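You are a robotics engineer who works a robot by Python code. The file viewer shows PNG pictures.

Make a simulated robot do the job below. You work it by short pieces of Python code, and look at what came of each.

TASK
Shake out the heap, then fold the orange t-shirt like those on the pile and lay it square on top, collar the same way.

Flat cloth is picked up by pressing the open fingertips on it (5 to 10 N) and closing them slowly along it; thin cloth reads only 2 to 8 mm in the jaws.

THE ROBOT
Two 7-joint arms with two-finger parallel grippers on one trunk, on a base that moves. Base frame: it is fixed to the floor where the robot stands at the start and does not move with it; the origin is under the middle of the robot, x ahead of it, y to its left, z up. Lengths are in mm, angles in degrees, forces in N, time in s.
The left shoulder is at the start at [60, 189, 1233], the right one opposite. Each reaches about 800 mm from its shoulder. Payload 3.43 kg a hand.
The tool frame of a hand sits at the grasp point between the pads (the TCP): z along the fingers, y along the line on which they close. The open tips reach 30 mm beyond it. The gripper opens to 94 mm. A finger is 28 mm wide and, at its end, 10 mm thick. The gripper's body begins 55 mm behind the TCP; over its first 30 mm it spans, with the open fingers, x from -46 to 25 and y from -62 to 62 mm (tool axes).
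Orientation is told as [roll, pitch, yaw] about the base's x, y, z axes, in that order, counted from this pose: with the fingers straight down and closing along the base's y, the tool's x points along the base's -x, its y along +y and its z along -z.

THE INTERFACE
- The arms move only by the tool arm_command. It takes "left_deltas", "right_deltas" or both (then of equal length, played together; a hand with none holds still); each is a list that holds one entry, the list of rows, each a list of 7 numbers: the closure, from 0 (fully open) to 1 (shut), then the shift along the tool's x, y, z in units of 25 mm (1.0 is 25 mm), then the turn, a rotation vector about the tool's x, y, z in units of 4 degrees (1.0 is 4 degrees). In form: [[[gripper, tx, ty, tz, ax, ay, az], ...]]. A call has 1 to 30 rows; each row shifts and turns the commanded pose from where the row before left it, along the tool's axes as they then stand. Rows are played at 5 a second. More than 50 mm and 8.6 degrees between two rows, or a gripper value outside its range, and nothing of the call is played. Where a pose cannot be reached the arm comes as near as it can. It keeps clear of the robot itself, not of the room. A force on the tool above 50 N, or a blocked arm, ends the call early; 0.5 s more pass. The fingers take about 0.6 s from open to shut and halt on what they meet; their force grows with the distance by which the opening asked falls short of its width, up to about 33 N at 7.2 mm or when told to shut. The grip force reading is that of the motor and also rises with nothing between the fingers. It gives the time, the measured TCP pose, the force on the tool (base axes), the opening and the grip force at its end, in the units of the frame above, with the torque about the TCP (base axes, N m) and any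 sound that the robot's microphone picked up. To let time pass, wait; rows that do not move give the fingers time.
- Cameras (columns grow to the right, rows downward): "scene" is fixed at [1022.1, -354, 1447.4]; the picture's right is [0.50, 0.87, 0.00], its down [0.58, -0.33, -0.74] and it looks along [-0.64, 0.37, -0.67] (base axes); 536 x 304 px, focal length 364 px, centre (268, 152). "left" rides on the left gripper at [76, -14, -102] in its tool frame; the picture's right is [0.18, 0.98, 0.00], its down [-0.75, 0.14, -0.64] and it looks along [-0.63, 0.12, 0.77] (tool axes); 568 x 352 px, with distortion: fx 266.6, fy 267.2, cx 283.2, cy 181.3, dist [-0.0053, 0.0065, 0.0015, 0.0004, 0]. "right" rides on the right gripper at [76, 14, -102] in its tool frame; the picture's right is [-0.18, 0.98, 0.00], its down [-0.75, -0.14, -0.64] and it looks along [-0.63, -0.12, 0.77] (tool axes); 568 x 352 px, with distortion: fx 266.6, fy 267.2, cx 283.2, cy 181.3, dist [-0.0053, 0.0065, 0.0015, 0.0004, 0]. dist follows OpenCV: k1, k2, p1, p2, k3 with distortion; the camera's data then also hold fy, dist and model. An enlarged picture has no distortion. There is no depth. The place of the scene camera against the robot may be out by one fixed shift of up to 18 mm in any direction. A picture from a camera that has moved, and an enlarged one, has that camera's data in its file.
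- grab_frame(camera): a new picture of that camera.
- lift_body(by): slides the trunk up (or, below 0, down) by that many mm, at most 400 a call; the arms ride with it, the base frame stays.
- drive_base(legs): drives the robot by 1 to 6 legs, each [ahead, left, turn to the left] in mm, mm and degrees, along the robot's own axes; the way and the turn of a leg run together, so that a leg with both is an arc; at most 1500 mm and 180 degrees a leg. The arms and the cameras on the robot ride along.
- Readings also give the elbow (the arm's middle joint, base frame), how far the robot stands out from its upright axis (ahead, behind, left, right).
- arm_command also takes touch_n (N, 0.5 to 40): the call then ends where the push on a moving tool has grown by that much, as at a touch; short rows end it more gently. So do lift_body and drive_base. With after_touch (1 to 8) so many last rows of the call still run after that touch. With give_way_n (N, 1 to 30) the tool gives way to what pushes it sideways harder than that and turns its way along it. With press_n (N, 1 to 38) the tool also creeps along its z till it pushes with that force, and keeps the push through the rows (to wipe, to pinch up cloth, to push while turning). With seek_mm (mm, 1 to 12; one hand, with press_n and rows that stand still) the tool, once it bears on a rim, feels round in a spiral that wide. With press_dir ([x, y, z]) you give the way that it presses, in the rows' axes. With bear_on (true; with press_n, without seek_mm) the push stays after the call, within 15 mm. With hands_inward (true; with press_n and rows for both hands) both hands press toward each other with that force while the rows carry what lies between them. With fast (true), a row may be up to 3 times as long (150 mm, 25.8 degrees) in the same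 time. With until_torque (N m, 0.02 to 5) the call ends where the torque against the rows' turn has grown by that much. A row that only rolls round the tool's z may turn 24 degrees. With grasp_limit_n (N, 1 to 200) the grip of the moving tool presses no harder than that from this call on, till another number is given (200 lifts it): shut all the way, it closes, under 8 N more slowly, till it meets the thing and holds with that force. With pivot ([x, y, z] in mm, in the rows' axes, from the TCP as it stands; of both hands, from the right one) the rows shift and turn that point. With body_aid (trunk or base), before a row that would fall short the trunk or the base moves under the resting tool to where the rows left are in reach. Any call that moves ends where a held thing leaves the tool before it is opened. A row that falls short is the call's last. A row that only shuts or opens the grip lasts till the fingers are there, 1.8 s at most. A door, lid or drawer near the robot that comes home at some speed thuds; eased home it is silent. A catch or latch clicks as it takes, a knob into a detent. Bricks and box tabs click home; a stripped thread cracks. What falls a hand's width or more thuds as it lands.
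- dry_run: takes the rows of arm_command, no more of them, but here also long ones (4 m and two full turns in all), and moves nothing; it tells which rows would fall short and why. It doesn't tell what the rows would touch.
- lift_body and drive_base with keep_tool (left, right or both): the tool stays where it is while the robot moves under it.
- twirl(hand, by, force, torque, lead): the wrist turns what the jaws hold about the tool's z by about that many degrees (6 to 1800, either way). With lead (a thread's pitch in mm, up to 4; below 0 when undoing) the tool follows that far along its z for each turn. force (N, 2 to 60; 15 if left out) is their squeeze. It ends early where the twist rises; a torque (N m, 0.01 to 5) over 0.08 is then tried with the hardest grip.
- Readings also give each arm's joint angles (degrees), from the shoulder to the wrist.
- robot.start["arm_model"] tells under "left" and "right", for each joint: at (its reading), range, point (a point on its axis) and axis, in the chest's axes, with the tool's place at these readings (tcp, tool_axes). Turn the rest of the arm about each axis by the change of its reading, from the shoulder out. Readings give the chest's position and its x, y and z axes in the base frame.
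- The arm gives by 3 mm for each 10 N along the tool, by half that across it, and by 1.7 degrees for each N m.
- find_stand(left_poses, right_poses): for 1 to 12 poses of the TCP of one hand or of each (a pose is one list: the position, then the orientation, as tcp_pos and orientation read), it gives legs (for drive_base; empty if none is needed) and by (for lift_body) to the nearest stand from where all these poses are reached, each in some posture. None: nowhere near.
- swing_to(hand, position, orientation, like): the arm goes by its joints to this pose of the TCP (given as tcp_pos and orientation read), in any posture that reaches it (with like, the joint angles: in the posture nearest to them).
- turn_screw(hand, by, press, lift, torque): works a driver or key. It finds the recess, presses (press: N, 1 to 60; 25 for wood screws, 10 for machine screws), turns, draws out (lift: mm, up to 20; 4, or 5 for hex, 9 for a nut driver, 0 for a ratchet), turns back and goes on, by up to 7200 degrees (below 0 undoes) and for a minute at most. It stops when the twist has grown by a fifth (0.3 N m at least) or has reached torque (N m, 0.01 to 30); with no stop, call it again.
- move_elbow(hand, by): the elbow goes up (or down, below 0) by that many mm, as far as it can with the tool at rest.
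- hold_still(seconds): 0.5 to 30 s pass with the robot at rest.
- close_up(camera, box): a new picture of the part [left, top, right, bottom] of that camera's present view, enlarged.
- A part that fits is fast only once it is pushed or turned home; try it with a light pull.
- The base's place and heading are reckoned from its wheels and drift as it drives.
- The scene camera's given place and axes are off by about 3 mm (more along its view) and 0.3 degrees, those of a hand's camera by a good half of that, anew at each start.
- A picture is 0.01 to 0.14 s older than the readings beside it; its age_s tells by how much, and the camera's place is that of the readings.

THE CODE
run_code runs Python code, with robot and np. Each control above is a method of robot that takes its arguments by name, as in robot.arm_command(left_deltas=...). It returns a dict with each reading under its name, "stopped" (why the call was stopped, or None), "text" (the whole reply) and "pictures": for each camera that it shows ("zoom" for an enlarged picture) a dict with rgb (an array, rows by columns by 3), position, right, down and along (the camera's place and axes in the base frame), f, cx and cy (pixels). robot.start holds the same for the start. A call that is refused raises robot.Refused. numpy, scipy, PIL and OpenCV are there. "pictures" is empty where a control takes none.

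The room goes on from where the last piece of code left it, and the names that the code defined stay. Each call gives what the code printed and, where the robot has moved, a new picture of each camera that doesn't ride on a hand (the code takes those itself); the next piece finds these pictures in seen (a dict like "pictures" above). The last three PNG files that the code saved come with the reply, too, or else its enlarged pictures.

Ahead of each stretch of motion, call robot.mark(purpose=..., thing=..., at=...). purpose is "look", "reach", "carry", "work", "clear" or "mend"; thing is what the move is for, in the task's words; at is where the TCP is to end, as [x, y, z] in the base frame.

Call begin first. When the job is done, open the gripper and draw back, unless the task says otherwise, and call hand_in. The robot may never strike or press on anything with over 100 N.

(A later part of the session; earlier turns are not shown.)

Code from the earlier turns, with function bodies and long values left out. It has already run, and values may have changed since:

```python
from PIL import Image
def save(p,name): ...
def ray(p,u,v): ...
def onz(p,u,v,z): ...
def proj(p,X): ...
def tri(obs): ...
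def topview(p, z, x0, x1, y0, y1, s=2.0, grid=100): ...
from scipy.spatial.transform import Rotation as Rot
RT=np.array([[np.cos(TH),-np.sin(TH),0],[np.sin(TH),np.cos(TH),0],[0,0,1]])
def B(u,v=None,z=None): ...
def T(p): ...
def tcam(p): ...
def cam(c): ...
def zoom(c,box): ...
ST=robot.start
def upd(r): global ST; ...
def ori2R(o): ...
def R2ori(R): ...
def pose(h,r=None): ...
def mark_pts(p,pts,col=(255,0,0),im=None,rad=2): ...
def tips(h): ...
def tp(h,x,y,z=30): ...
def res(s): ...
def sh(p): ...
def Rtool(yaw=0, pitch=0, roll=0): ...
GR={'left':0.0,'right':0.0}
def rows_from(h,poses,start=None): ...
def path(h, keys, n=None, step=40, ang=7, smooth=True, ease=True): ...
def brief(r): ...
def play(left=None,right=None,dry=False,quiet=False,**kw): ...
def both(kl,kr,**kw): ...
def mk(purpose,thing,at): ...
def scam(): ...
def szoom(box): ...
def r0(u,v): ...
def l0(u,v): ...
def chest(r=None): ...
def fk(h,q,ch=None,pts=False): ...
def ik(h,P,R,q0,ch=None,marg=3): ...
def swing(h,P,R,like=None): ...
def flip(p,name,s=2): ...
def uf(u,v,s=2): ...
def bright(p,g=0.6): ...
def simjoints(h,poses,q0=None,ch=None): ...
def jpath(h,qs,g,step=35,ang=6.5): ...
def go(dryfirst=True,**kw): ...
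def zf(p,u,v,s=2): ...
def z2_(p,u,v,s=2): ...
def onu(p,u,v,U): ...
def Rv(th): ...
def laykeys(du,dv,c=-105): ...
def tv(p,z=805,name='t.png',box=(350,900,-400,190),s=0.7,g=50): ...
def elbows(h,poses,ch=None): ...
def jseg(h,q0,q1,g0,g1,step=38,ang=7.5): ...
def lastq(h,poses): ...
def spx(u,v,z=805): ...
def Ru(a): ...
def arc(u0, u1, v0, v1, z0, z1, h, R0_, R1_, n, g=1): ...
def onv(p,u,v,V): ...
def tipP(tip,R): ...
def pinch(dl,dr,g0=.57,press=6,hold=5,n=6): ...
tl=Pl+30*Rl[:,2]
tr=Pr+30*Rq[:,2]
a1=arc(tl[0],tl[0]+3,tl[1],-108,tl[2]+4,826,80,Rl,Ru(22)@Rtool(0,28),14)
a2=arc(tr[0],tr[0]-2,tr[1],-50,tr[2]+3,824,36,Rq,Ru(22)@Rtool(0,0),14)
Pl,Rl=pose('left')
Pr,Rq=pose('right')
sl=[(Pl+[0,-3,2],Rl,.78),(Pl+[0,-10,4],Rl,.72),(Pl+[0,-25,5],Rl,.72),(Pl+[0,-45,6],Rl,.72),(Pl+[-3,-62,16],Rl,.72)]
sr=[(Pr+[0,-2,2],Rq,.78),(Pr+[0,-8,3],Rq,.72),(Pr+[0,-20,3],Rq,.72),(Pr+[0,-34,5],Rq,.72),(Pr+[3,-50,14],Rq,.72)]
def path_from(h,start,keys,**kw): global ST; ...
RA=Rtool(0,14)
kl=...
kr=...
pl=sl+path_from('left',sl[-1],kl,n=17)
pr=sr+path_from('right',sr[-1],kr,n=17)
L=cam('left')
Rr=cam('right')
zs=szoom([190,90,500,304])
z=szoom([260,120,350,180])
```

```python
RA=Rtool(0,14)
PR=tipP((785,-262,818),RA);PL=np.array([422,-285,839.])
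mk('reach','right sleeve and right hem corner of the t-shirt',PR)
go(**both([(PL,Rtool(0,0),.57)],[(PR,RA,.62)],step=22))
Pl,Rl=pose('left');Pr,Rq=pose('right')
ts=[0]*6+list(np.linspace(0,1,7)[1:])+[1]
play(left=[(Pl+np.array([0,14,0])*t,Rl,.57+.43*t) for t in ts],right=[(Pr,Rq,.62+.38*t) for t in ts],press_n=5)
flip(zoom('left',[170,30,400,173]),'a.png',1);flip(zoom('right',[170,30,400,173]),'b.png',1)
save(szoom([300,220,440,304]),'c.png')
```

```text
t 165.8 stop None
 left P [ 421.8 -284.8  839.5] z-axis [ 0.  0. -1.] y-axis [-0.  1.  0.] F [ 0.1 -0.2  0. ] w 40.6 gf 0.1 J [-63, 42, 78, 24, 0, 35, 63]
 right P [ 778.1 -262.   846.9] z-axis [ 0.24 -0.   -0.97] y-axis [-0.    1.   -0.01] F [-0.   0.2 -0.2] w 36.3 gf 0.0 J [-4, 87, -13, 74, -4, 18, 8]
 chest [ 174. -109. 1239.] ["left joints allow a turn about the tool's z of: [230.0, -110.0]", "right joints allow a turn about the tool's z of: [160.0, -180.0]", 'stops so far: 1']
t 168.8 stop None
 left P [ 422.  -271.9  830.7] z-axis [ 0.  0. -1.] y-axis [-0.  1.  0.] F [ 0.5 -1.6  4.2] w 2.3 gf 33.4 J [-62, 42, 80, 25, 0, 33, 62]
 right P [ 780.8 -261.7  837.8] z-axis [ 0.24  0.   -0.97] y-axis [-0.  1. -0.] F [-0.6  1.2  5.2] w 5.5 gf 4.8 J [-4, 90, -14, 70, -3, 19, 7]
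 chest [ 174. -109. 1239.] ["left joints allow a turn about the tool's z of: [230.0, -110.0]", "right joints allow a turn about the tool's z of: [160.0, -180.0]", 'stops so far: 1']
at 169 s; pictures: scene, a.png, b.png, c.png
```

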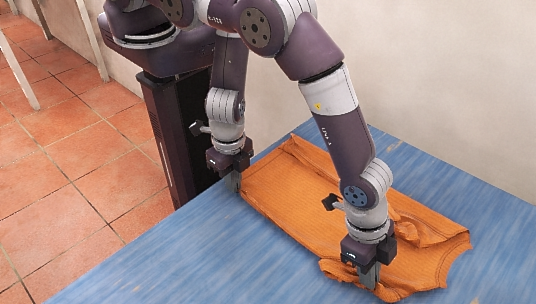

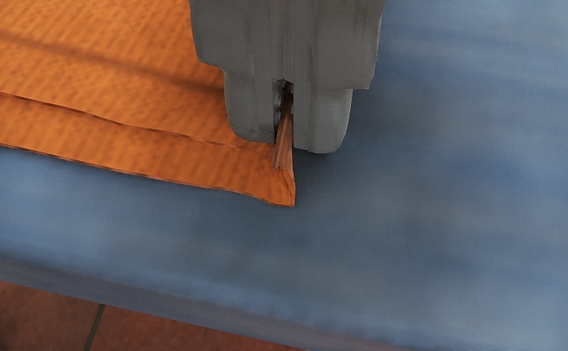

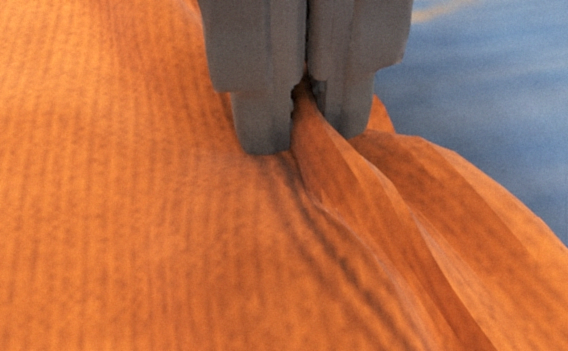

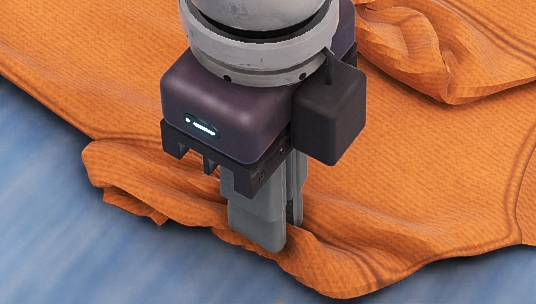

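```python
Pl,Rl=pose('left');Pr,Rq=pose('right')
tl=Pl+30*Rl[:,2];tr=Pr+30*Rq[:,2];print(tl,tr)
aL=arc(tl[0],tl[0]-1,tl[1],-165,tl[2]+3,818,48,Rl,Ru(-30)@Rtool(0,0),14)
aR=arc(tr[0],tr[0]+2,tr[1],-168,tr[2]+3,828,72,Rq,Ru(-10)@Rtool(0,24),14)
play(left=aL,right=aR,dry=True)
mk('work','fold the right side of the t-shirt in',aR[-1][0])
go(left=aL[:7],right=aR[:7])
z=szoom([280,190,480,304]);Image.fromarray(z['rgb']).resize((1072,608),Image.LANCZOS).save('c.png')
flip(cam('right'),'b.png',1);flip(cam('left'),'a.png',1)
```

```text
[ 422.05018548 -271.85807596  800.70009139] [ 788.03746688 -261.68112546  808.69112821]
every row is in reach
t 170.8 stop None
 left P [ 421.4 -209.3  886. ] z-axis [-0.01 -0.26 -0.97] y-axis [-0.    0.97 -0.26] F [ 0.5 -0.5 -0.1] w 2.3 gf 32.6 J [-52, 9, 95, 54, 42, 14, 11]
 right P [ 779.6 -211.9  918.2] z-axis [ 0.33 -0.08 -0.94] y-axis [-0.    1.   -0.09] F [-0.3  0.1 -0.2] w 5.1 gf 3.2 J [-12, 76, -13, 84, -29, 18, 38]
 chest [ 174. -109. 1238.] ["left joints allow a turn about the tool's z of: [180.0, -270.0]", "right joints allow a turn about the tool's z of: [130.0, -210.0]", 'stops so far: 1']
at 171 s; pictures: scene, c.png, b.png, a.png
```

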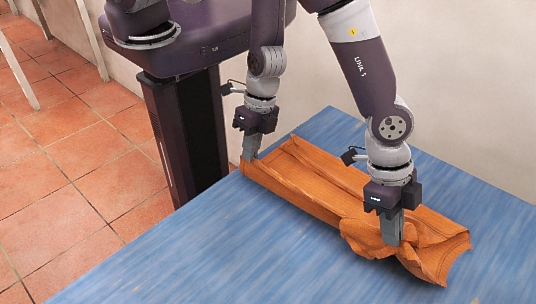

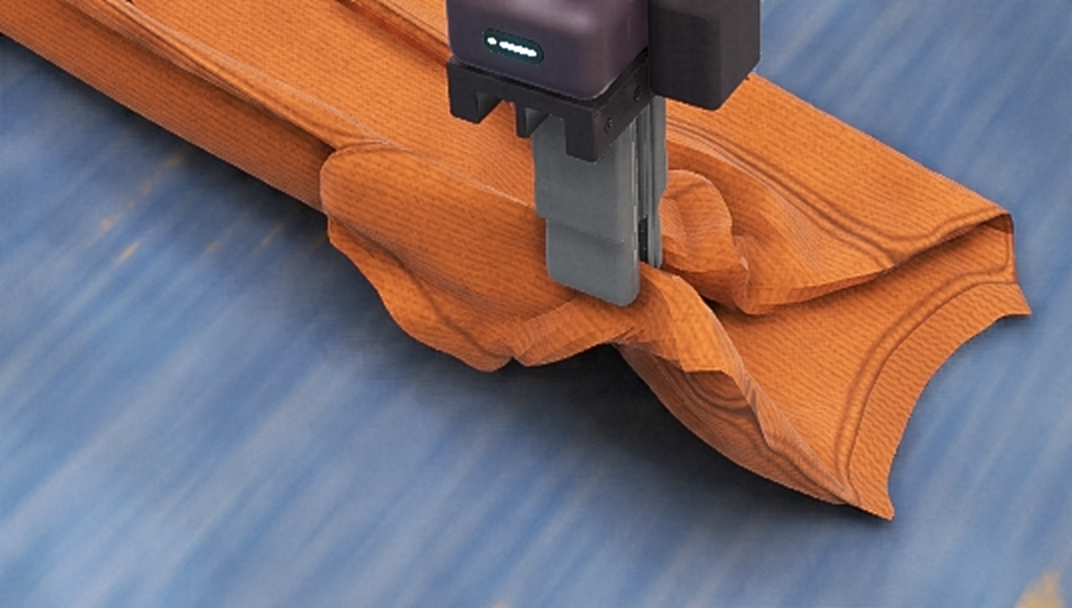

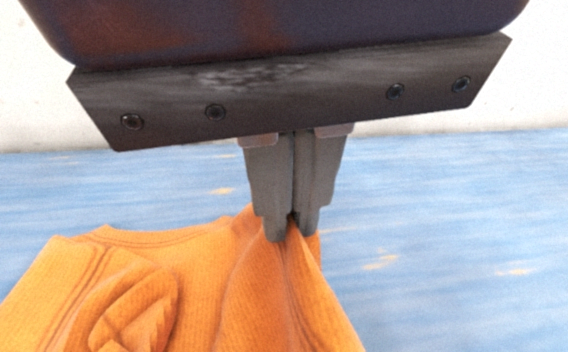

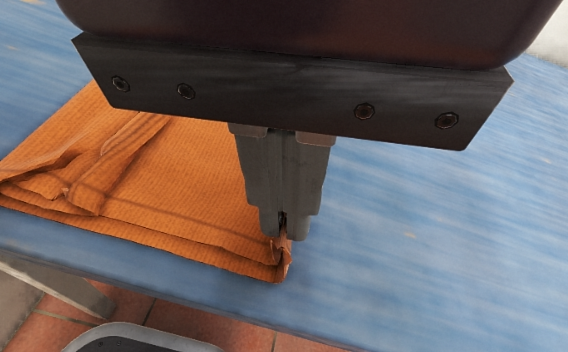

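```python
go(left=aL[7:],right=aR[7:])
zs=szoom([190,90,500,304]);tv(zs,812,'t.png',(350,920,-400,190),0.8)
z=szoom([280,190,480,304]);Image.fromarray(z['rgb']).resize((1072,608),Image.LANCZOS).save('c.png')
flip(cam('left'),'a.png',1)
```

```text
t 173.9 stop None
 left P [ 421.6 -150.7  844.1] z-axis [ 0.   -0.5  -0.87] y-axis [ 0.    0.87 -0.5 ] F [-0.1 -0.3 -0.2] w 2.3 gf 32.8 J [-35, 20, 94, 64, 122, 29, -88]
 right P [ 777.5 -163.8  854.7] z-axis [ 0.41 -0.16 -0.9 ] y-axis [-0.    0.98 -0.18] F [-0.3  0.3  0.3] w 5.1 gf 4.3 J [-20, 86, -11, 74, -58, 20, 72]
 chest [ 174. -108. 1237.] ["left joints allow a turn about the tool's z of: [80.0, -280.0]", "right joints allow a turn about the tool's z of: [100.0, -240.0]", 'stops so far: 1']
at 174 s; pictures: scene, t.png, c.png, a.png
```

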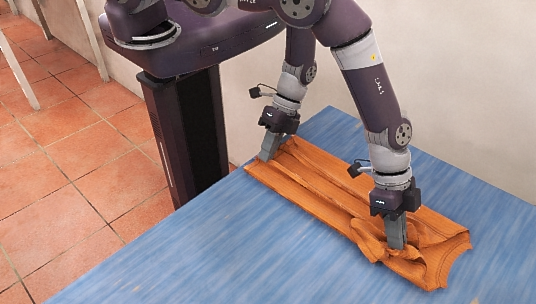

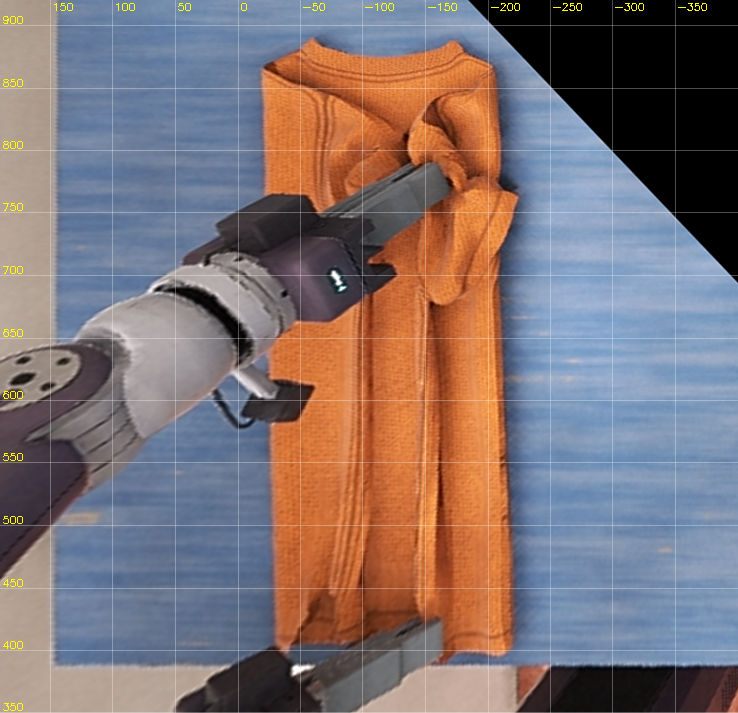

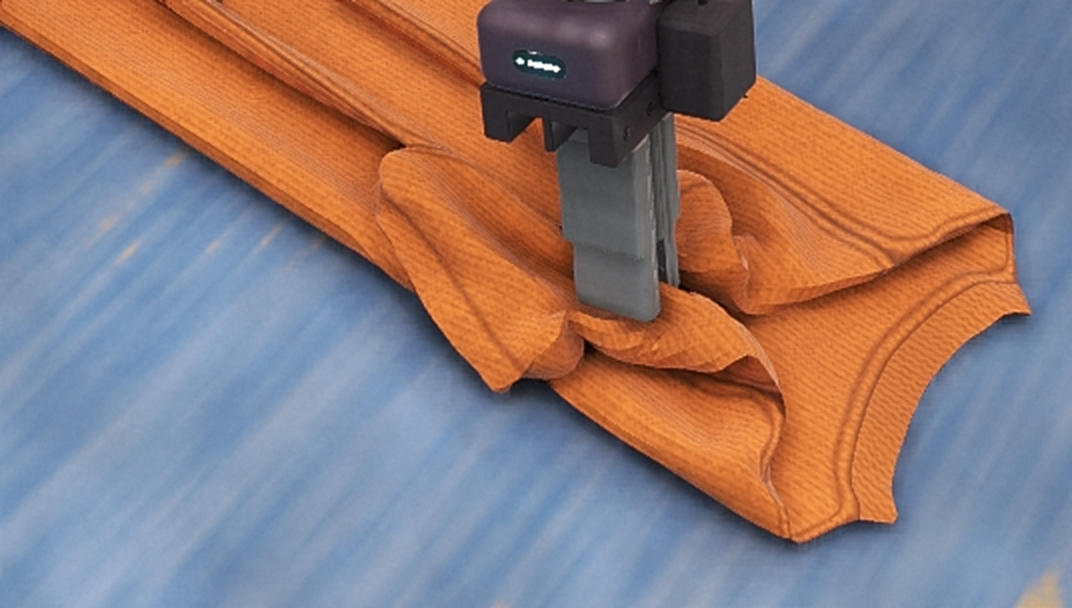

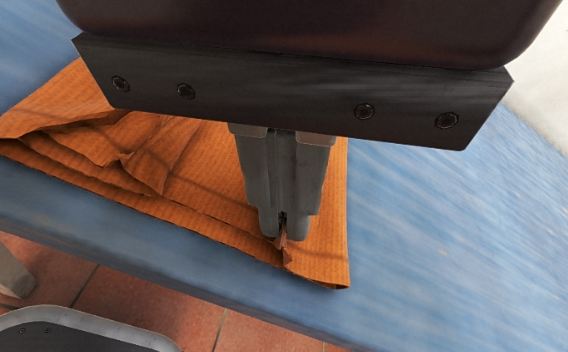

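```python
Pl,Rl=pose('left');Pr,Rq=pose('right')
sl=[(Pl+[0,2,2],Rl,.8),(Pl+[0,8,3],Rl,.76),(Pl+[0,20,2],Rl,.76),(Pl+[0,34,2],Rl,.76),(Pl+[3,46,14],Rl,.76)]
sr=[(Pr,Rq,.8),(Pr+[0,0,2],Rq,.68),(Pr+[-3,0,10],Rq,.68),(Pr+[-10,-2,28],Rq,.68),(Pr+[-18,-6,45],Rq,.68)]
pl=sl+path_from('left',sl[-1],[((470,-40,900),Rtool(0,0),.7),((520,40,930),Rtool(0,0),.7)],n=7)
pr=sr+path_from('right',sr[-1],[((715,-200,935),Rtool(0,12),.68)],n=4)
mk('clear','right side of the t-shirt',(715,-200,935))
go(left=pl,right=pr)
z=szoom([335,195,475,295]);Image.fromarray(z['rgb']).resize((1072,608),Image.LANCZOS).save('c.png');zs=z
Rr=cam('right');zr=zoom('right',[110,0,380,150]);flip(zr,'b.png',2)
zl=zoom('left',[0,60,200,200]);flip(zl,'a.png',1)
```

```text
t 176.9 stop None
 left P [520.2  40.5 929. ] z-axis [-0.   -0.01 -1.  ] y-axis [-0.    1.   -0.01] F [ 0.2 -0.2 -0.1] w 26.5 gf 0.1 J [-8, 38, 25, 117, 100, 0, -92]
 right P [ 714.9 -200.9  934.5] z-axis [ 0.21  0.01 -0.98] y-axis [-0.    1.    0.01] F [0.  0.4 0. ] w 30.0 gf 0.0 J [-12, 65, -9, 97, -9, 15, 21]
 chest [ 175. -108. 1238.] ["left joints allow a turn about the tool's z of: [340.0, -320.0]", "right joints allow a turn about the tool's z of: [150.0, -190.0]", 'stops so far: 1']
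at 177 s; pictures: scene, c.png, b.png, a.png
```

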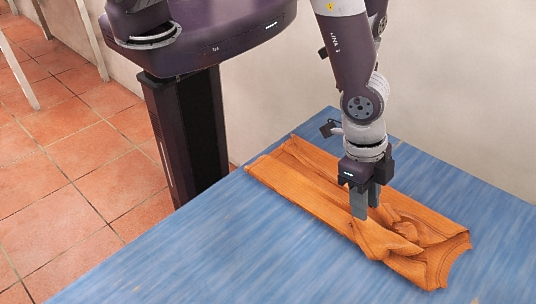

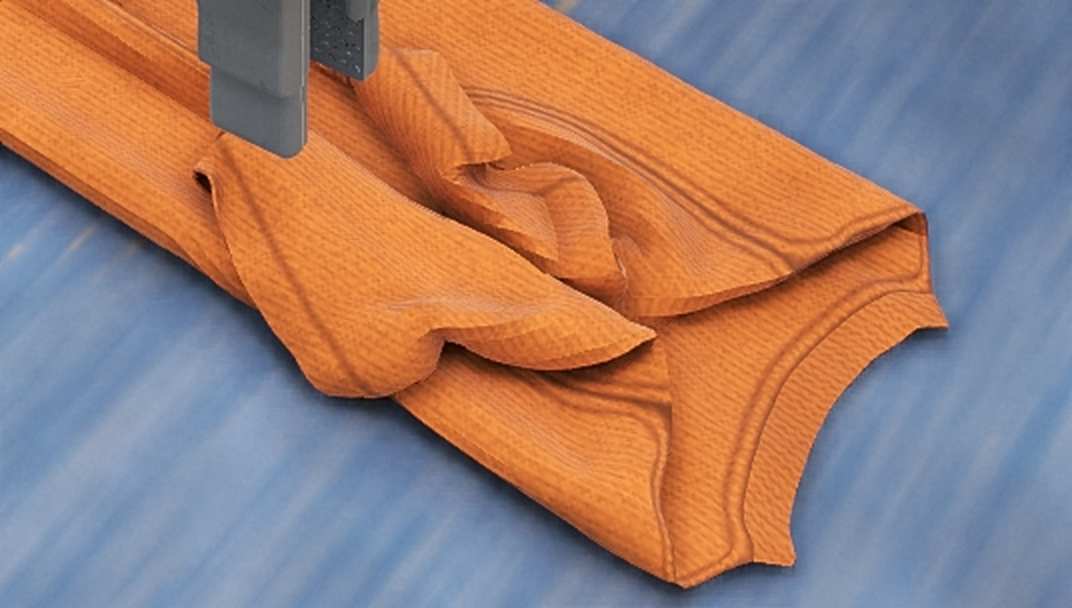

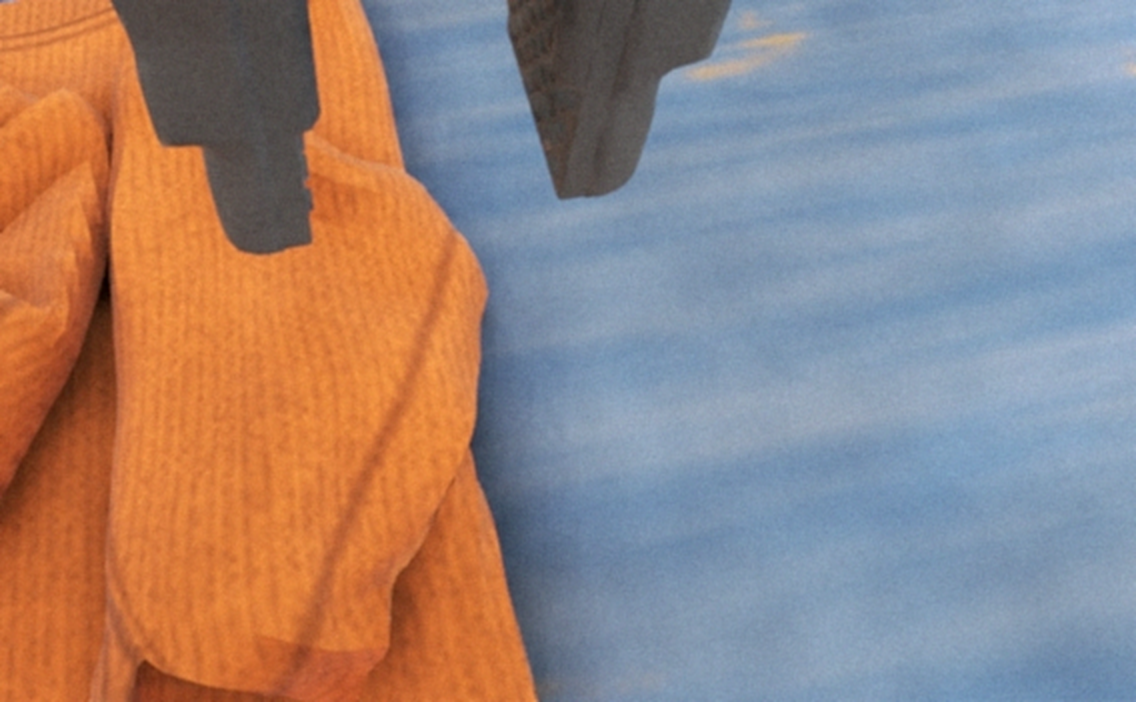

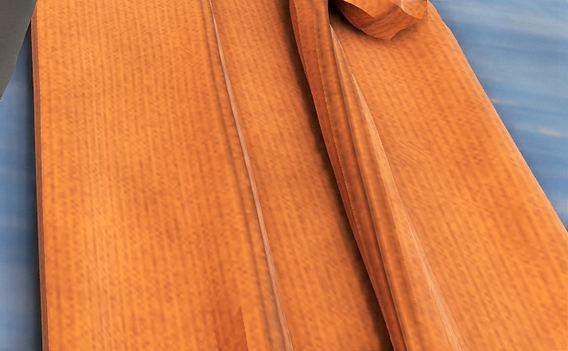

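```python
def best(a,cands):
    rs=[(tri([a,c]),c[1:]) for c in cands];r=min(rs,key=lambda t:t[0][1][0]);return r[0][0].round(1),round(r[0][1][0],1)
print('stitch end',tri([z2_(zs,361,395),zf(zr,456,232)]))
print('hem corner',tri([z2_(zs,318,389),zf(zr,487,292)]))
print('underarm stitch',tri([z2_(zs,221,140),zf(zr,290,690)]))
print('left roll',tri([z2_(zs,557,258),zf(zr,88,163)]),tri([z2_(zs,455,172),zf(zr,3,292)]))
Image.fromarray(topview(zs,820,660,900,-260,0,0.3,20)).save('a.png')
Image.fromarray(topview(Rr,820,660,900,-260,0,0.3,20)).save('b.png')
L=cam('left');Image.fromarray(topview(L,820,660,900,-260,0,0.3,20)).save('c.png')
```

```text
stitch end (array([ 767.16237599, -217.18262224,  818.14865017]), [0.2823358259513994, 0.28233582595125944])
hem corner (array([ 755.04979819, -221.03380006,  812.50112417]), [0.47672284128525144, 0.4767228412852606])
underarm stitch (array([ 683.49045062, -173.65575587,  830.88657089]), [0.6191737763549889, 0.6191737763547696])
left roll (array([ 789.5230102 , -141.03516791,  834.20605874]), [0.008415304794685451, 0.008415304794572519]) (array([ 751.32103879, -132.57578162,  840.4995917 ]), [4.873853083794693, 4.873853083794662])
at 177 s; pictures: a.png, b.png, c.png
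```

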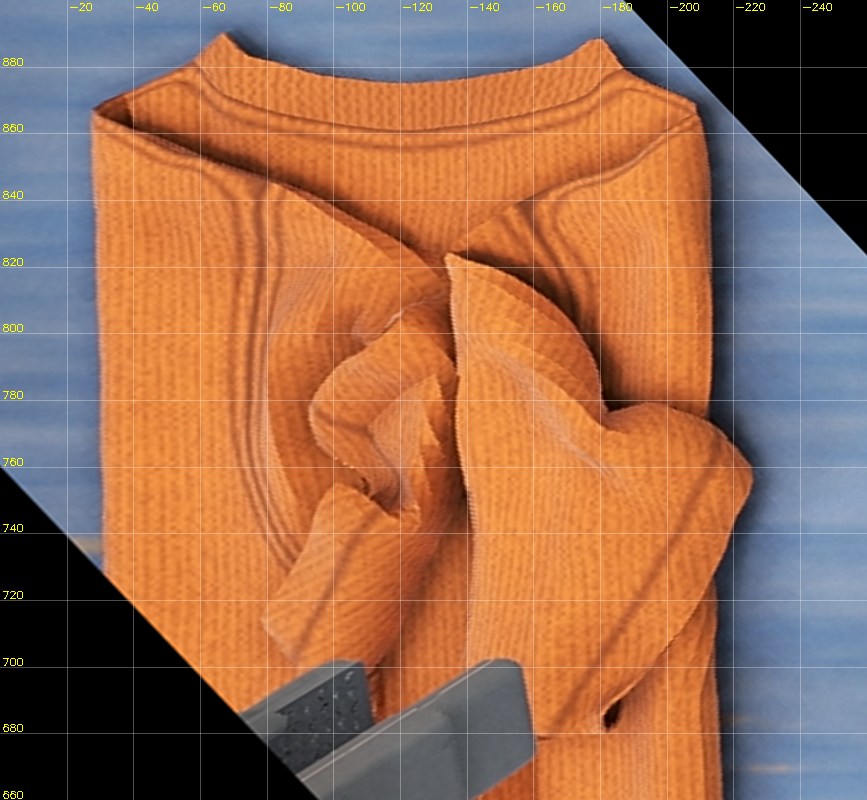

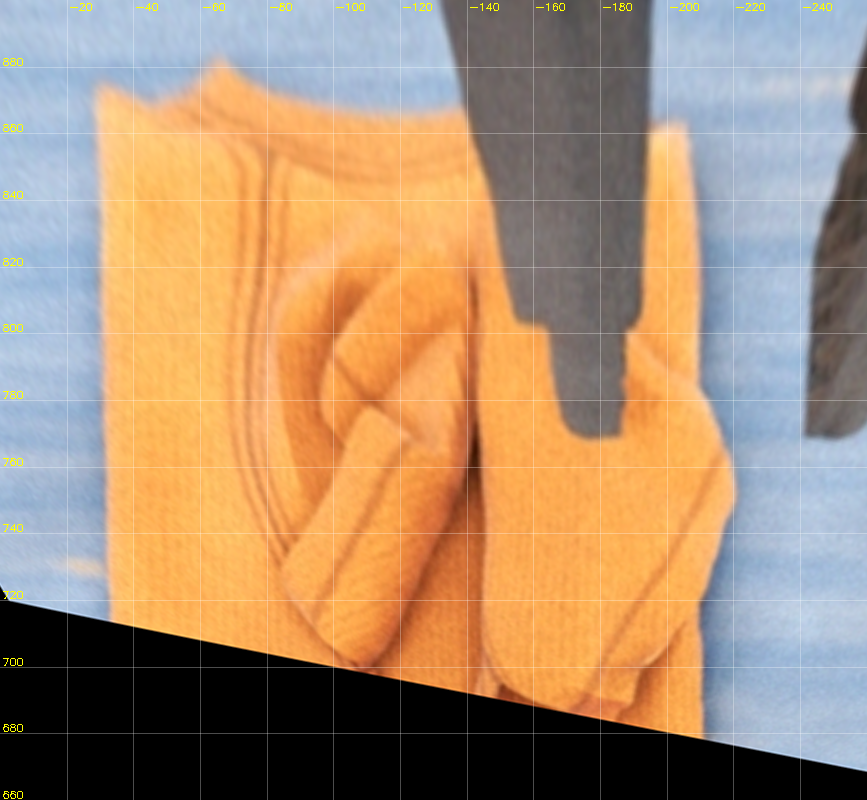

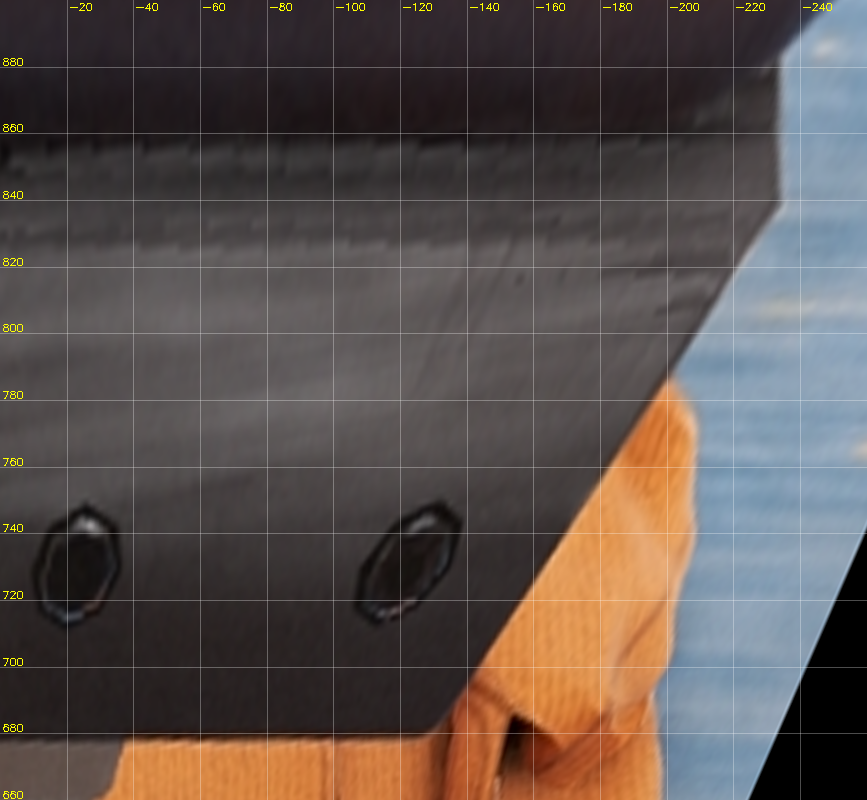

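```python
zr=zoom('right',[345,0,505,110]);flip(zr,'b.png',2)
zs=szoom([365,200,455,252]);Image.fromarray(zs['rgb']).resize((1072,608),Image.LANCZOS).save('a.png')
```

```text
at 177 s; pictures: b.png, a.png
```

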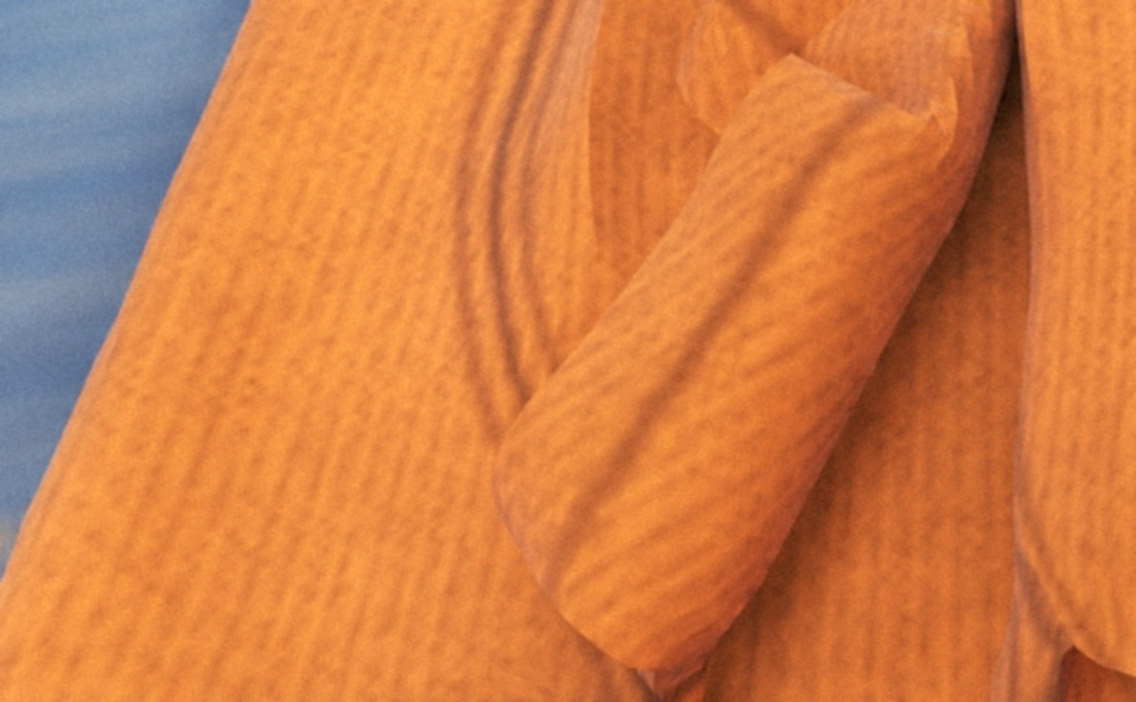

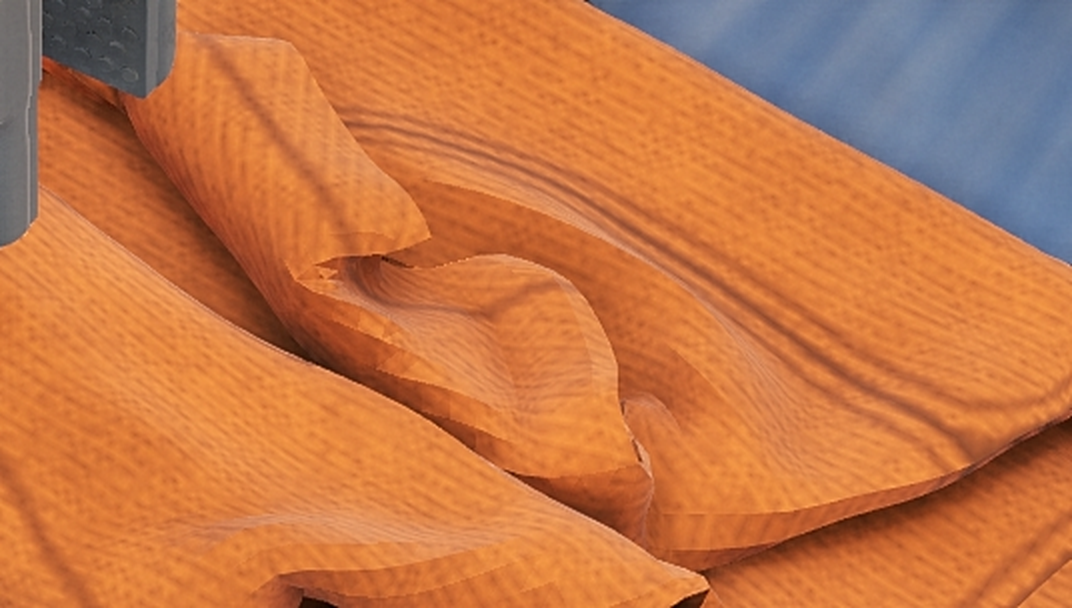

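```python
print('flap corner',tri([z2_(zs,428,235),zf(zr,793,55)]))
print('flap underarm',tri([z2_(zs,293,43),zf(zr,497,480)]))
print('crease',tri([z2_(zs,292,270),zf(zr,930,122)]))
print('stitch',tri([z2_(zs,352,230),zf(zr,866,100)]))
print('tip',tri([z2_(zs,510,256),zf(zr,680,80)]),tri([z2_(zs,560,275),zf(zr,712,0)]))
print('armhole',tri([z2_(zs,345,118),zf(zr,515,405)]))
```

```text
flap corner (array([ 759.95458947, -120.50600443,  842.98375097]), [0.31121174460870404, 0.3112117446086616])
flap underarm (array([718.78387771, -91.4123291 , 833.86621023]), [0.7057116157486438, 0.7057116157485595])
crease (array([ 746.88536244, -139.0814944 ,  840.54539003]), [2.1315728296339187, 2.1315728296339547])
stitch (array([ 750.29087204, -130.48275742,  844.761611  ]), [0.03095797620920227, 0.03095797620911911])
tip (array([ 769.84221369, -101.31303014,  828.66923053]), [1.1201641946709702, 1.1201641946708925]) (array([ 778.79960121, -104.79135764,  833.87716114]), [0.2100034960966666, 0.21000349609658753])
armhole (array([732.02723507, -87.60252587, 822.40879625]), [1.4520573725646309, 1.4520573725646977])
at 177 s; pictures: none, as the robot has not moved
```

```python
Rg=Ru(-22)@Rtool(0,18);tip=np.array([779,-108,827.])
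mk('reach','left sleeve of the t-shirt',tipP(tip,Rg))
pr=path('right',[(tipP(tip,Rg)-40*Rg[:,2],Rg,.68),(tipP(tip,Rg),Rg,.68)],step=26)
go(right=pr)
flip(zoom('right',[170,30,400,173]),'a.png',1)
P,R=pose('right')
play(right=[(P,R,g) for g in (.8,.9,1)]+[(P+[0,0,1],R,1)])
flip(zoom('right',[170,30,400,173]),'b.png',1)
save(szoom([355,185,475,265]),'c.png')
```

```text
t 178.8 stop None
 left P [520.7  40.3 929.3] z-axis [ 0. -0. -1.] y-axis [-0.  1. -0.] F [-0.  -0.1 -0.2] w 26.5 gf 0.2 J [-8, 38, 25, 117, 100, 0, -92]
 right P [770.3 -97.  853. ] z-axis [ 0.3  -0.36 -0.88] y-axis [ 0.01  0.93 -0.37] F [0.  0.4 0.2] w 30.0 gf 0.0 J [-30, 101, -14, 43, -37, 51, 51]
 chest [ 175. -107. 1238.] ["right joints allow a turn about the tool's z of: [120.0, -220.0]", 'stops so far: 1']
t 185.7 stop None
 left P [520.5  40.5 929.2] z-axis [ 0. -0. -1.] y-axis [-0.  1. -0.] F [ 0.   0.  -0.2] w 26.5 gf 0.1 J [-8, 38, 25, 117, 100, 0, -92]
 right P [770.7 -96.4 854.4] z-axis [ 0.31 -0.37 -0.88] y-axis [ 0.    0.92 -0.38] F [-0.2  0.2 -0.1] w 0.0 gf 8.2 J [-30, 101, -14, 43, -37, 51, 51]
 chest [ 175. -107. 1238.] ["right joints allow a turn about the tool's z of: [120.0, -220.0]", 'stops so far: 1']
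at 186 s; pictures: scene, a.png, b.png, c.png
```

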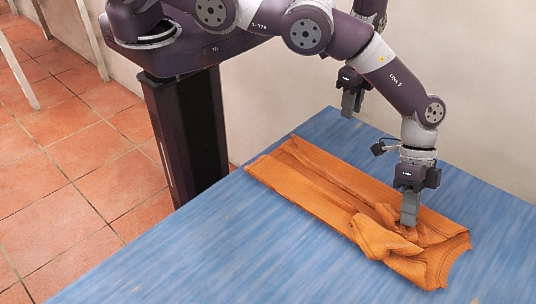

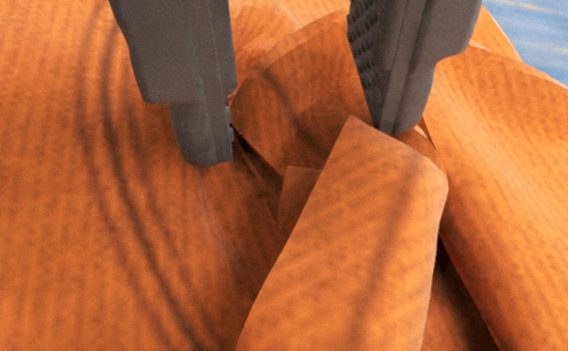

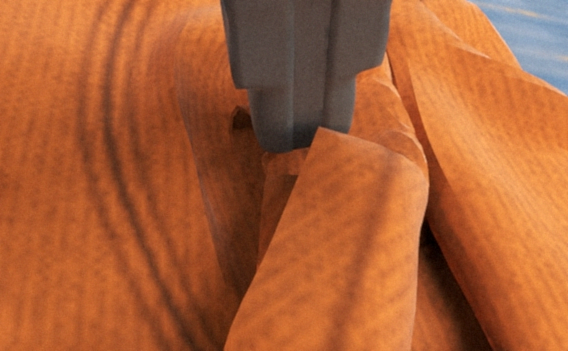

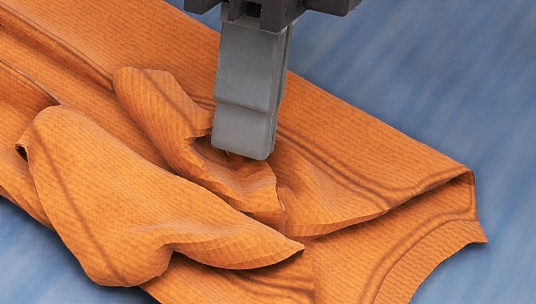

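```python
P,R=pose('right')
Rg=Rtool(-33,0)@Rot.from_euler('y',0,degrees=True).as_matrix();Rg=Ru(-8)@Rv(14)@Rtool(-33,0)
tip=np.array([748,-112,822.])
print(Rg.round(2))
mk('mend','left sleeve of the t-shirt',tipP(tip,Rg))
pr=path('right',[(P+[-4,2,26],R,.75),(tipP(tip,Rg)+[0,0,34],Rg,.66),(tipP(tip,Rg),Rg,.66)],step=22)
go(right=pr)
flip(zoom('right',[170,30,400,173]),'a.png',1)
save(szoom([345,175,465,255]),'c.png')
```

```text
[[-0.81  0.53  0.24]
 [ 0.51  0.85 -0.14]
 [-0.28  0.01 -0.96]]
t 188.0 stop None
 left P [520.6  40.4 929.3] z-axis [ 0. -0. -1.] y-axis [-0.  1. -0.] F [ 0.1 -0.  -0.1] w 26.5 gf 0.1 J [-8, 38, 25, 117, 100, 0, -92]
 right P [ 740.3 -108.7  850.4] z-axis [ 0.24 -0.13 -0.96] y-axis [0.53 0.85 0.02] F [-0.1  0.5  0.4] w 30.8 gf 0.0 J [-25, 85, -7, 68, -28, 28, 81]
 chest [ 175. -107. 1238.] ["right joints allow a turn about the tool's z of: [90.0, -250.0]", 'stops so far: 1']
at 188 s; pictures: scene, a.png, c.png
```

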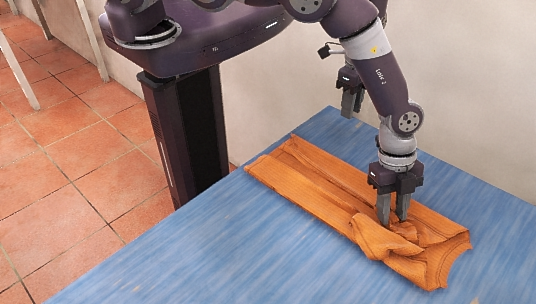

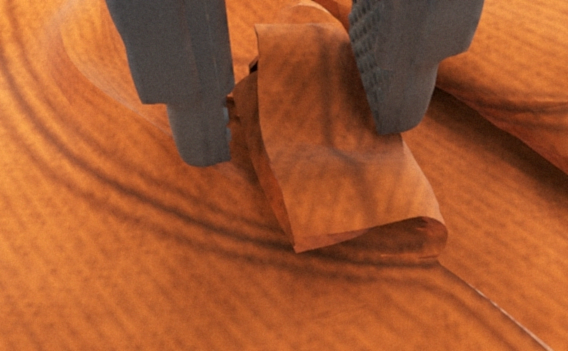

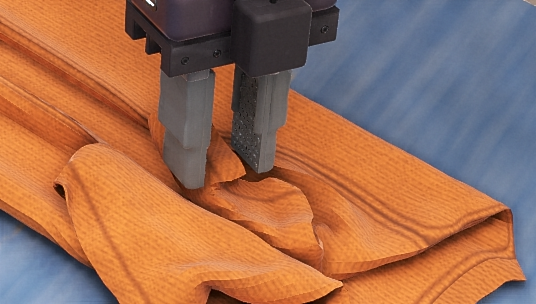

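```python
P,R=pose('right');nrm=np.array([.53,.85,0])
play(right=[(P-nrm*d,R,g) for d,g in ((2,.78),(5,.9),(7,1),(7.5,1))])
if ST['right_grip_width']>1:
    P,R=pose('right');t0=P+30*R[:,2]
    R1=Rot.from_rotvec(np.array([.85,-.53,0])*np.radians(32)).as_matrix()@R
    a=arc(t0[0],732,t0[1],-141,t0[2]+2,832,16,R,R1,7)
    mk('work','smooth the left sleeve',a[-1][0])
    go(right=a)
flip(zoom('right',[150,20,420,190]),'a.png',1)
z=szoom([335,175,475,275]);Image.fromarray(z['rgb']).resize((1072,608),Image.LANCZOS).save('c.png')
```

```text
t 189.0 stop None
 left P [520.5  40.3 929.2] z-axis [ 0. -0. -1.] y-axis [-0.  1. -0.] F [ 0.1 -0.1 -0.2] w 26.5 gf 0.1 J [-8, 38, 25, 117, 100, 0, -92]
 right P [ 736.8 -115.1  850.5] z-axis [ 0.24 -0.13 -0.96] y-axis [0.53 0.85 0.02] F [-0.   0.3 -0.1] w 3.5 gf 11.6 J [-24, 84, -7, 70, -29, 26, 82]
 chest [ 175. -107. 1238.] ["right joints allow a turn about the tool's z of: [90.0, -250.0]", 'stops so far: 1']
t 191.0 stop None
 left P [520.5  40.1 929.2] z-axis [ 0. -0. -1.] y-axis [-0.  1. -0.] F [ 0.   0.  -0.2] w 26.5 gf 0.0 J [-8, 38, 22, 119, 101, 0, -93]
 right P [ 716.2 -150.6  856.1] z-axis [ 0.51  0.3  -0.81] y-axis [0.44 0.71 0.55] F [0.1 0.3 0.1] w 3.5 gf 11.3 J [-12, 41, 83, 24, -71, -11, 123]
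 chest [ 174. -108. 1234.] ["right joints allow a turn about the tool's z of: [90.0, -330.0]", 'stops so far: 1']
at 191 s; pictures: scene, a.png, c.png
```

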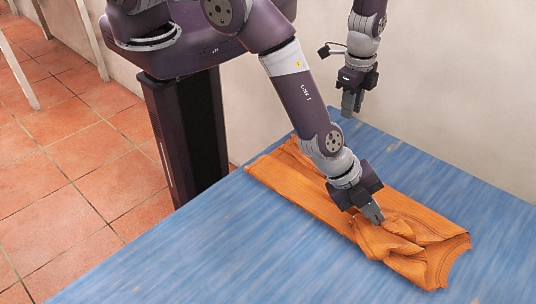

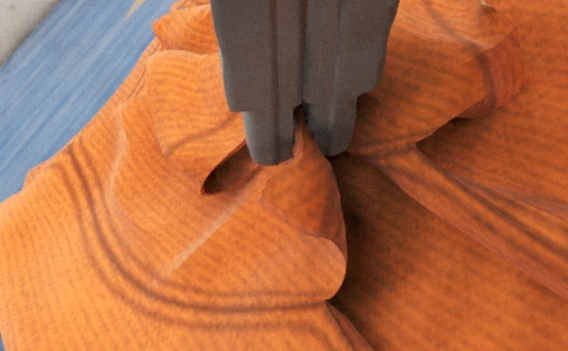

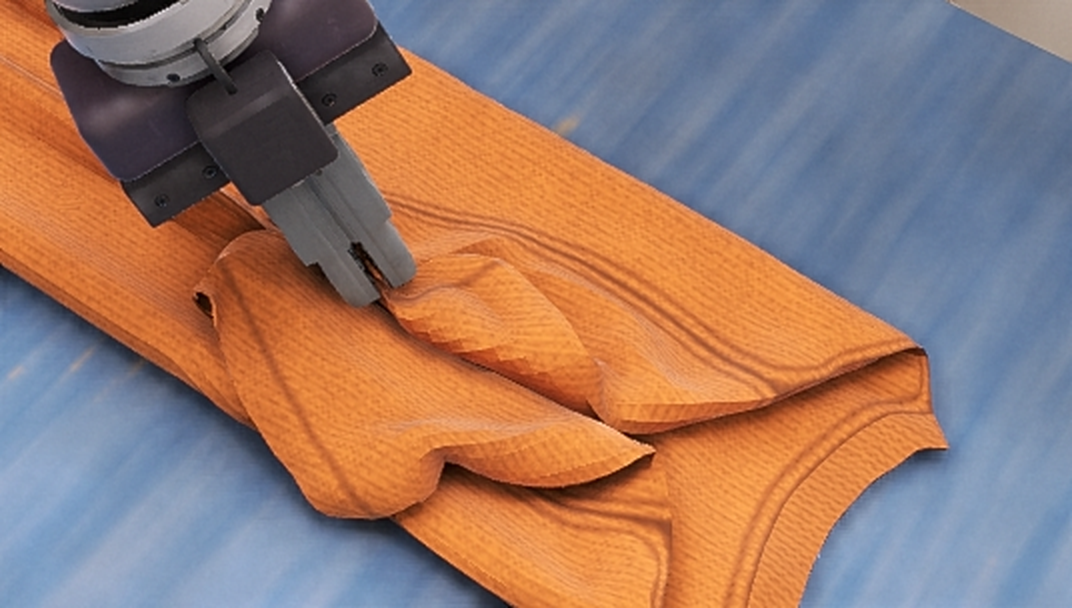

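```python
P,R=pose('right')
sr=[(P+[0,0,2],R,.82),(P-nrm*6+[0,0,5],R,.78),(P-nrm*18+[0,0,7],R,.78),(P-nrm*30+[0,0,16],R,.75)]
Rg=Ru(30)@Rtool(0,15);tip=np.array([750,-207,817.])
pr=sr+path_from('right',sr[-1],[(tipP(tip,Rg)+[-12,-12,48],Rg,.53)],step=25)
mk('reach','right sleeve of the t-shirt',tipP(tip,Rg))
go(right=pr)
zr=zoom('right',[150,0,440,180]);flip(zr,'a.png',2)
zs=szoom([335,185,475,285]);Image.fromarray(zs['rgb']).resize((1072,608),Image.LANCZOS).save('c.png')
```

```text
t 193.5 stop None
 left P [520.4  39.5 929.5] z-axis [ 0. -0. -1.] y-axis [-0.  1. -0.] F [ 0.1 -0.2 -0.1] w 26.5 gf 0.1 J [-8, 38, 24, 118, 101, 0, -93]
 right P [ 729.4 -233.6  889.7] z-axis [ 0.26  0.49 -0.84] y-axis [-0.    0.86  0.5 ] F [ 0.1  0.2 -0.1] w 44.5 gf 0.0 J [5, 51, 48, 50, -116, -34, 124]
 chest [ 175. -108. 1237.] ["right joints allow a turn about the tool's z of: [60.0, -320.0]", 'stops so far: 1']
at 194 s; pictures: scene, a.png, c.png
```

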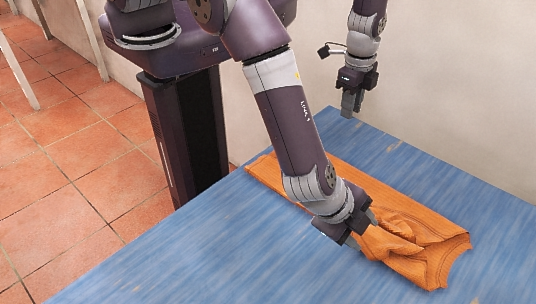

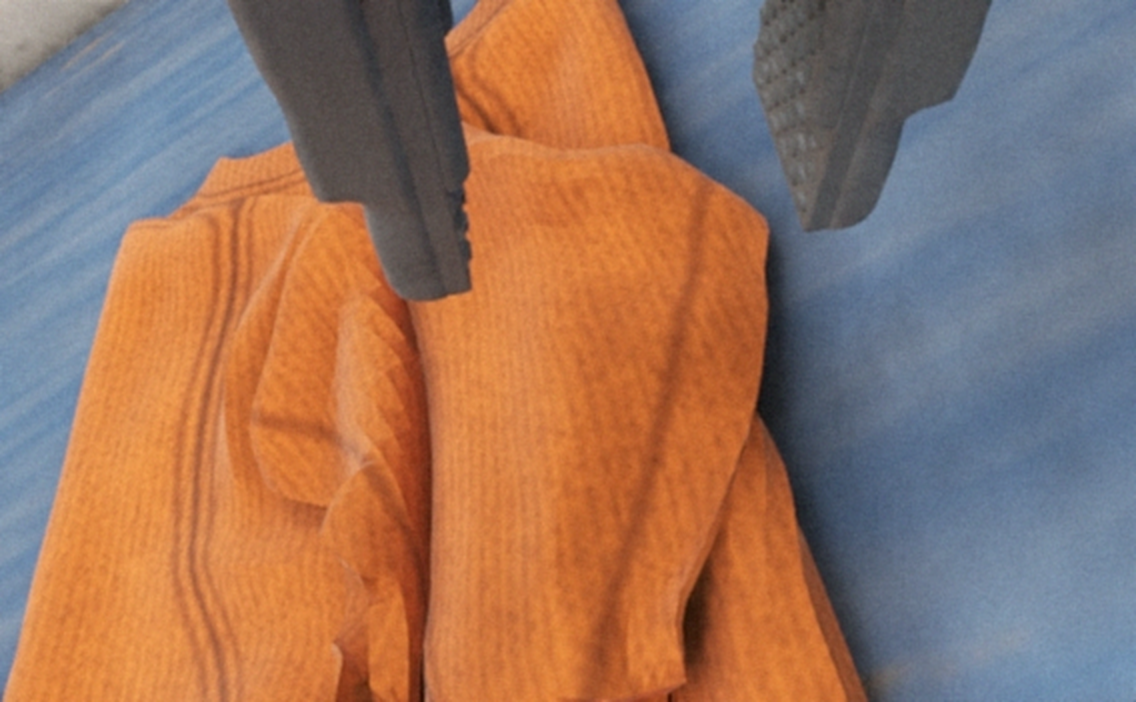

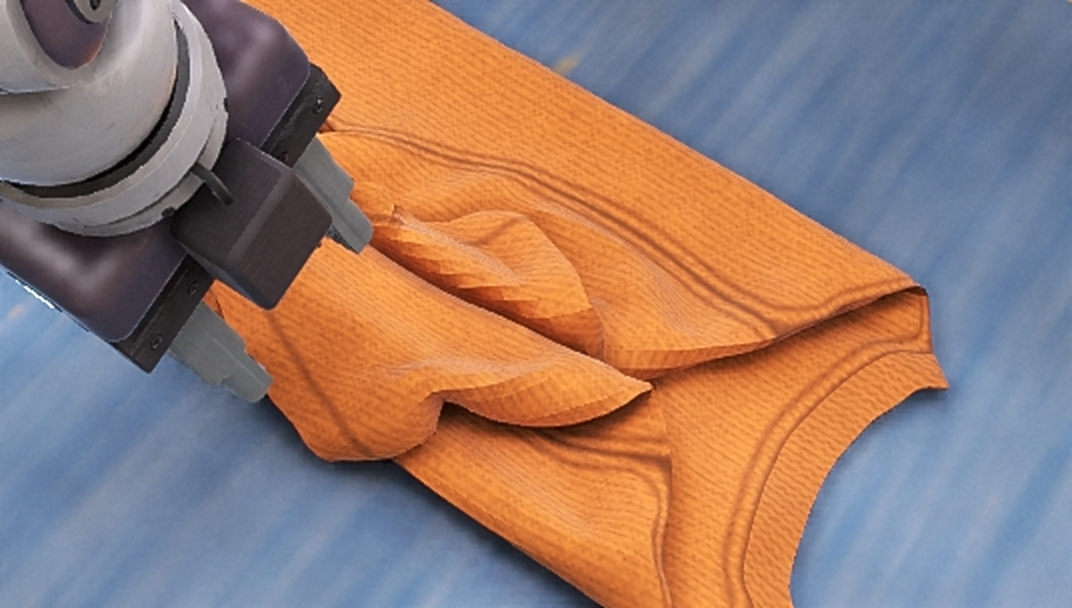

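```python
X,e=tri([z2_(zs,320,458),zf(zr,768,222)]);print(X,e)
print(tri([z2_(zs,362,461),zf(zr,708,178)]))
tip=np.array([750,-207,815.])
go(right=path('right',[(tipP(tip,Rg),Rg,.53)],step=20))
flip(zoom('right',[150,20,420,190]),'a.png',1)
P,R=pose('right')
play(right=[(P+np.array([0,d,0]),R,g) for d,g in ((0,.65),(0,.77),(1,.89),(2,1),(2.5,1))])
flip(zoom('right',[150,20,420,190]),'b.png',1)
save(szoom([335,195,455,285]),'c.png')
```

```text
[ 757.61022897 -225.82455089  815.22685247] [1.1802424445514694, 1.1802424445512778]
(array([ 768.95252882, -220.23145313,  820.75128804]), [0.1533858634962553, 0.15338586349622843])
t 194.8 stop None
 left P [518.9  39.6 929.8] z-axis [ 0. -0. -1.] y-axis [-0.  1. -0.] F [ 0.5 -0.1 -0.2] w 26.5 gf 0.1 J [-8, 38, 24, 118, 101, 0, -93]
 right P [ 741.5 -222.8  846. ] z-axis [ 0.26  0.48 -0.84] y-axis [0.   0.87 0.5 ] F [-5.6 -2.2 16.3] w 43.7 gf 0.0 J [3, 64, 42, 43, -116, -33, 126]
 chest [ 172. -108. 1237.] ["right joints allow a turn about the tool's z of: [60.0, -310.0]", 'stops so far: 1']
t 196.6 stop None
 left P [520.4  39.7 929.7] z-axis [ 0. -0. -1.] y-axis [-0.  1. -0.] F [ 0.   0.  -0.3] w 26.5 gf 0.0 J [-8, 38, 24, 118, 101, 0, -93]
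 right P [ 742.8 -219.1  840.6] z-axis [ 0.26  0.48 -0.84] y-axis [-0.    0.87  0.5 ] F [ 0.1 -0.   0.5] w 3.5 gf 19.7 J [3, 65, 42, 42, -115, -33, 125]
 chest [ 175. -108. 1237.] ["right joints allow a turn about the tool's z of: [60.0, -310.0]", 'stops so far: 1']
at 197 s; pictures: scene, a.png, b.png, c.png
```

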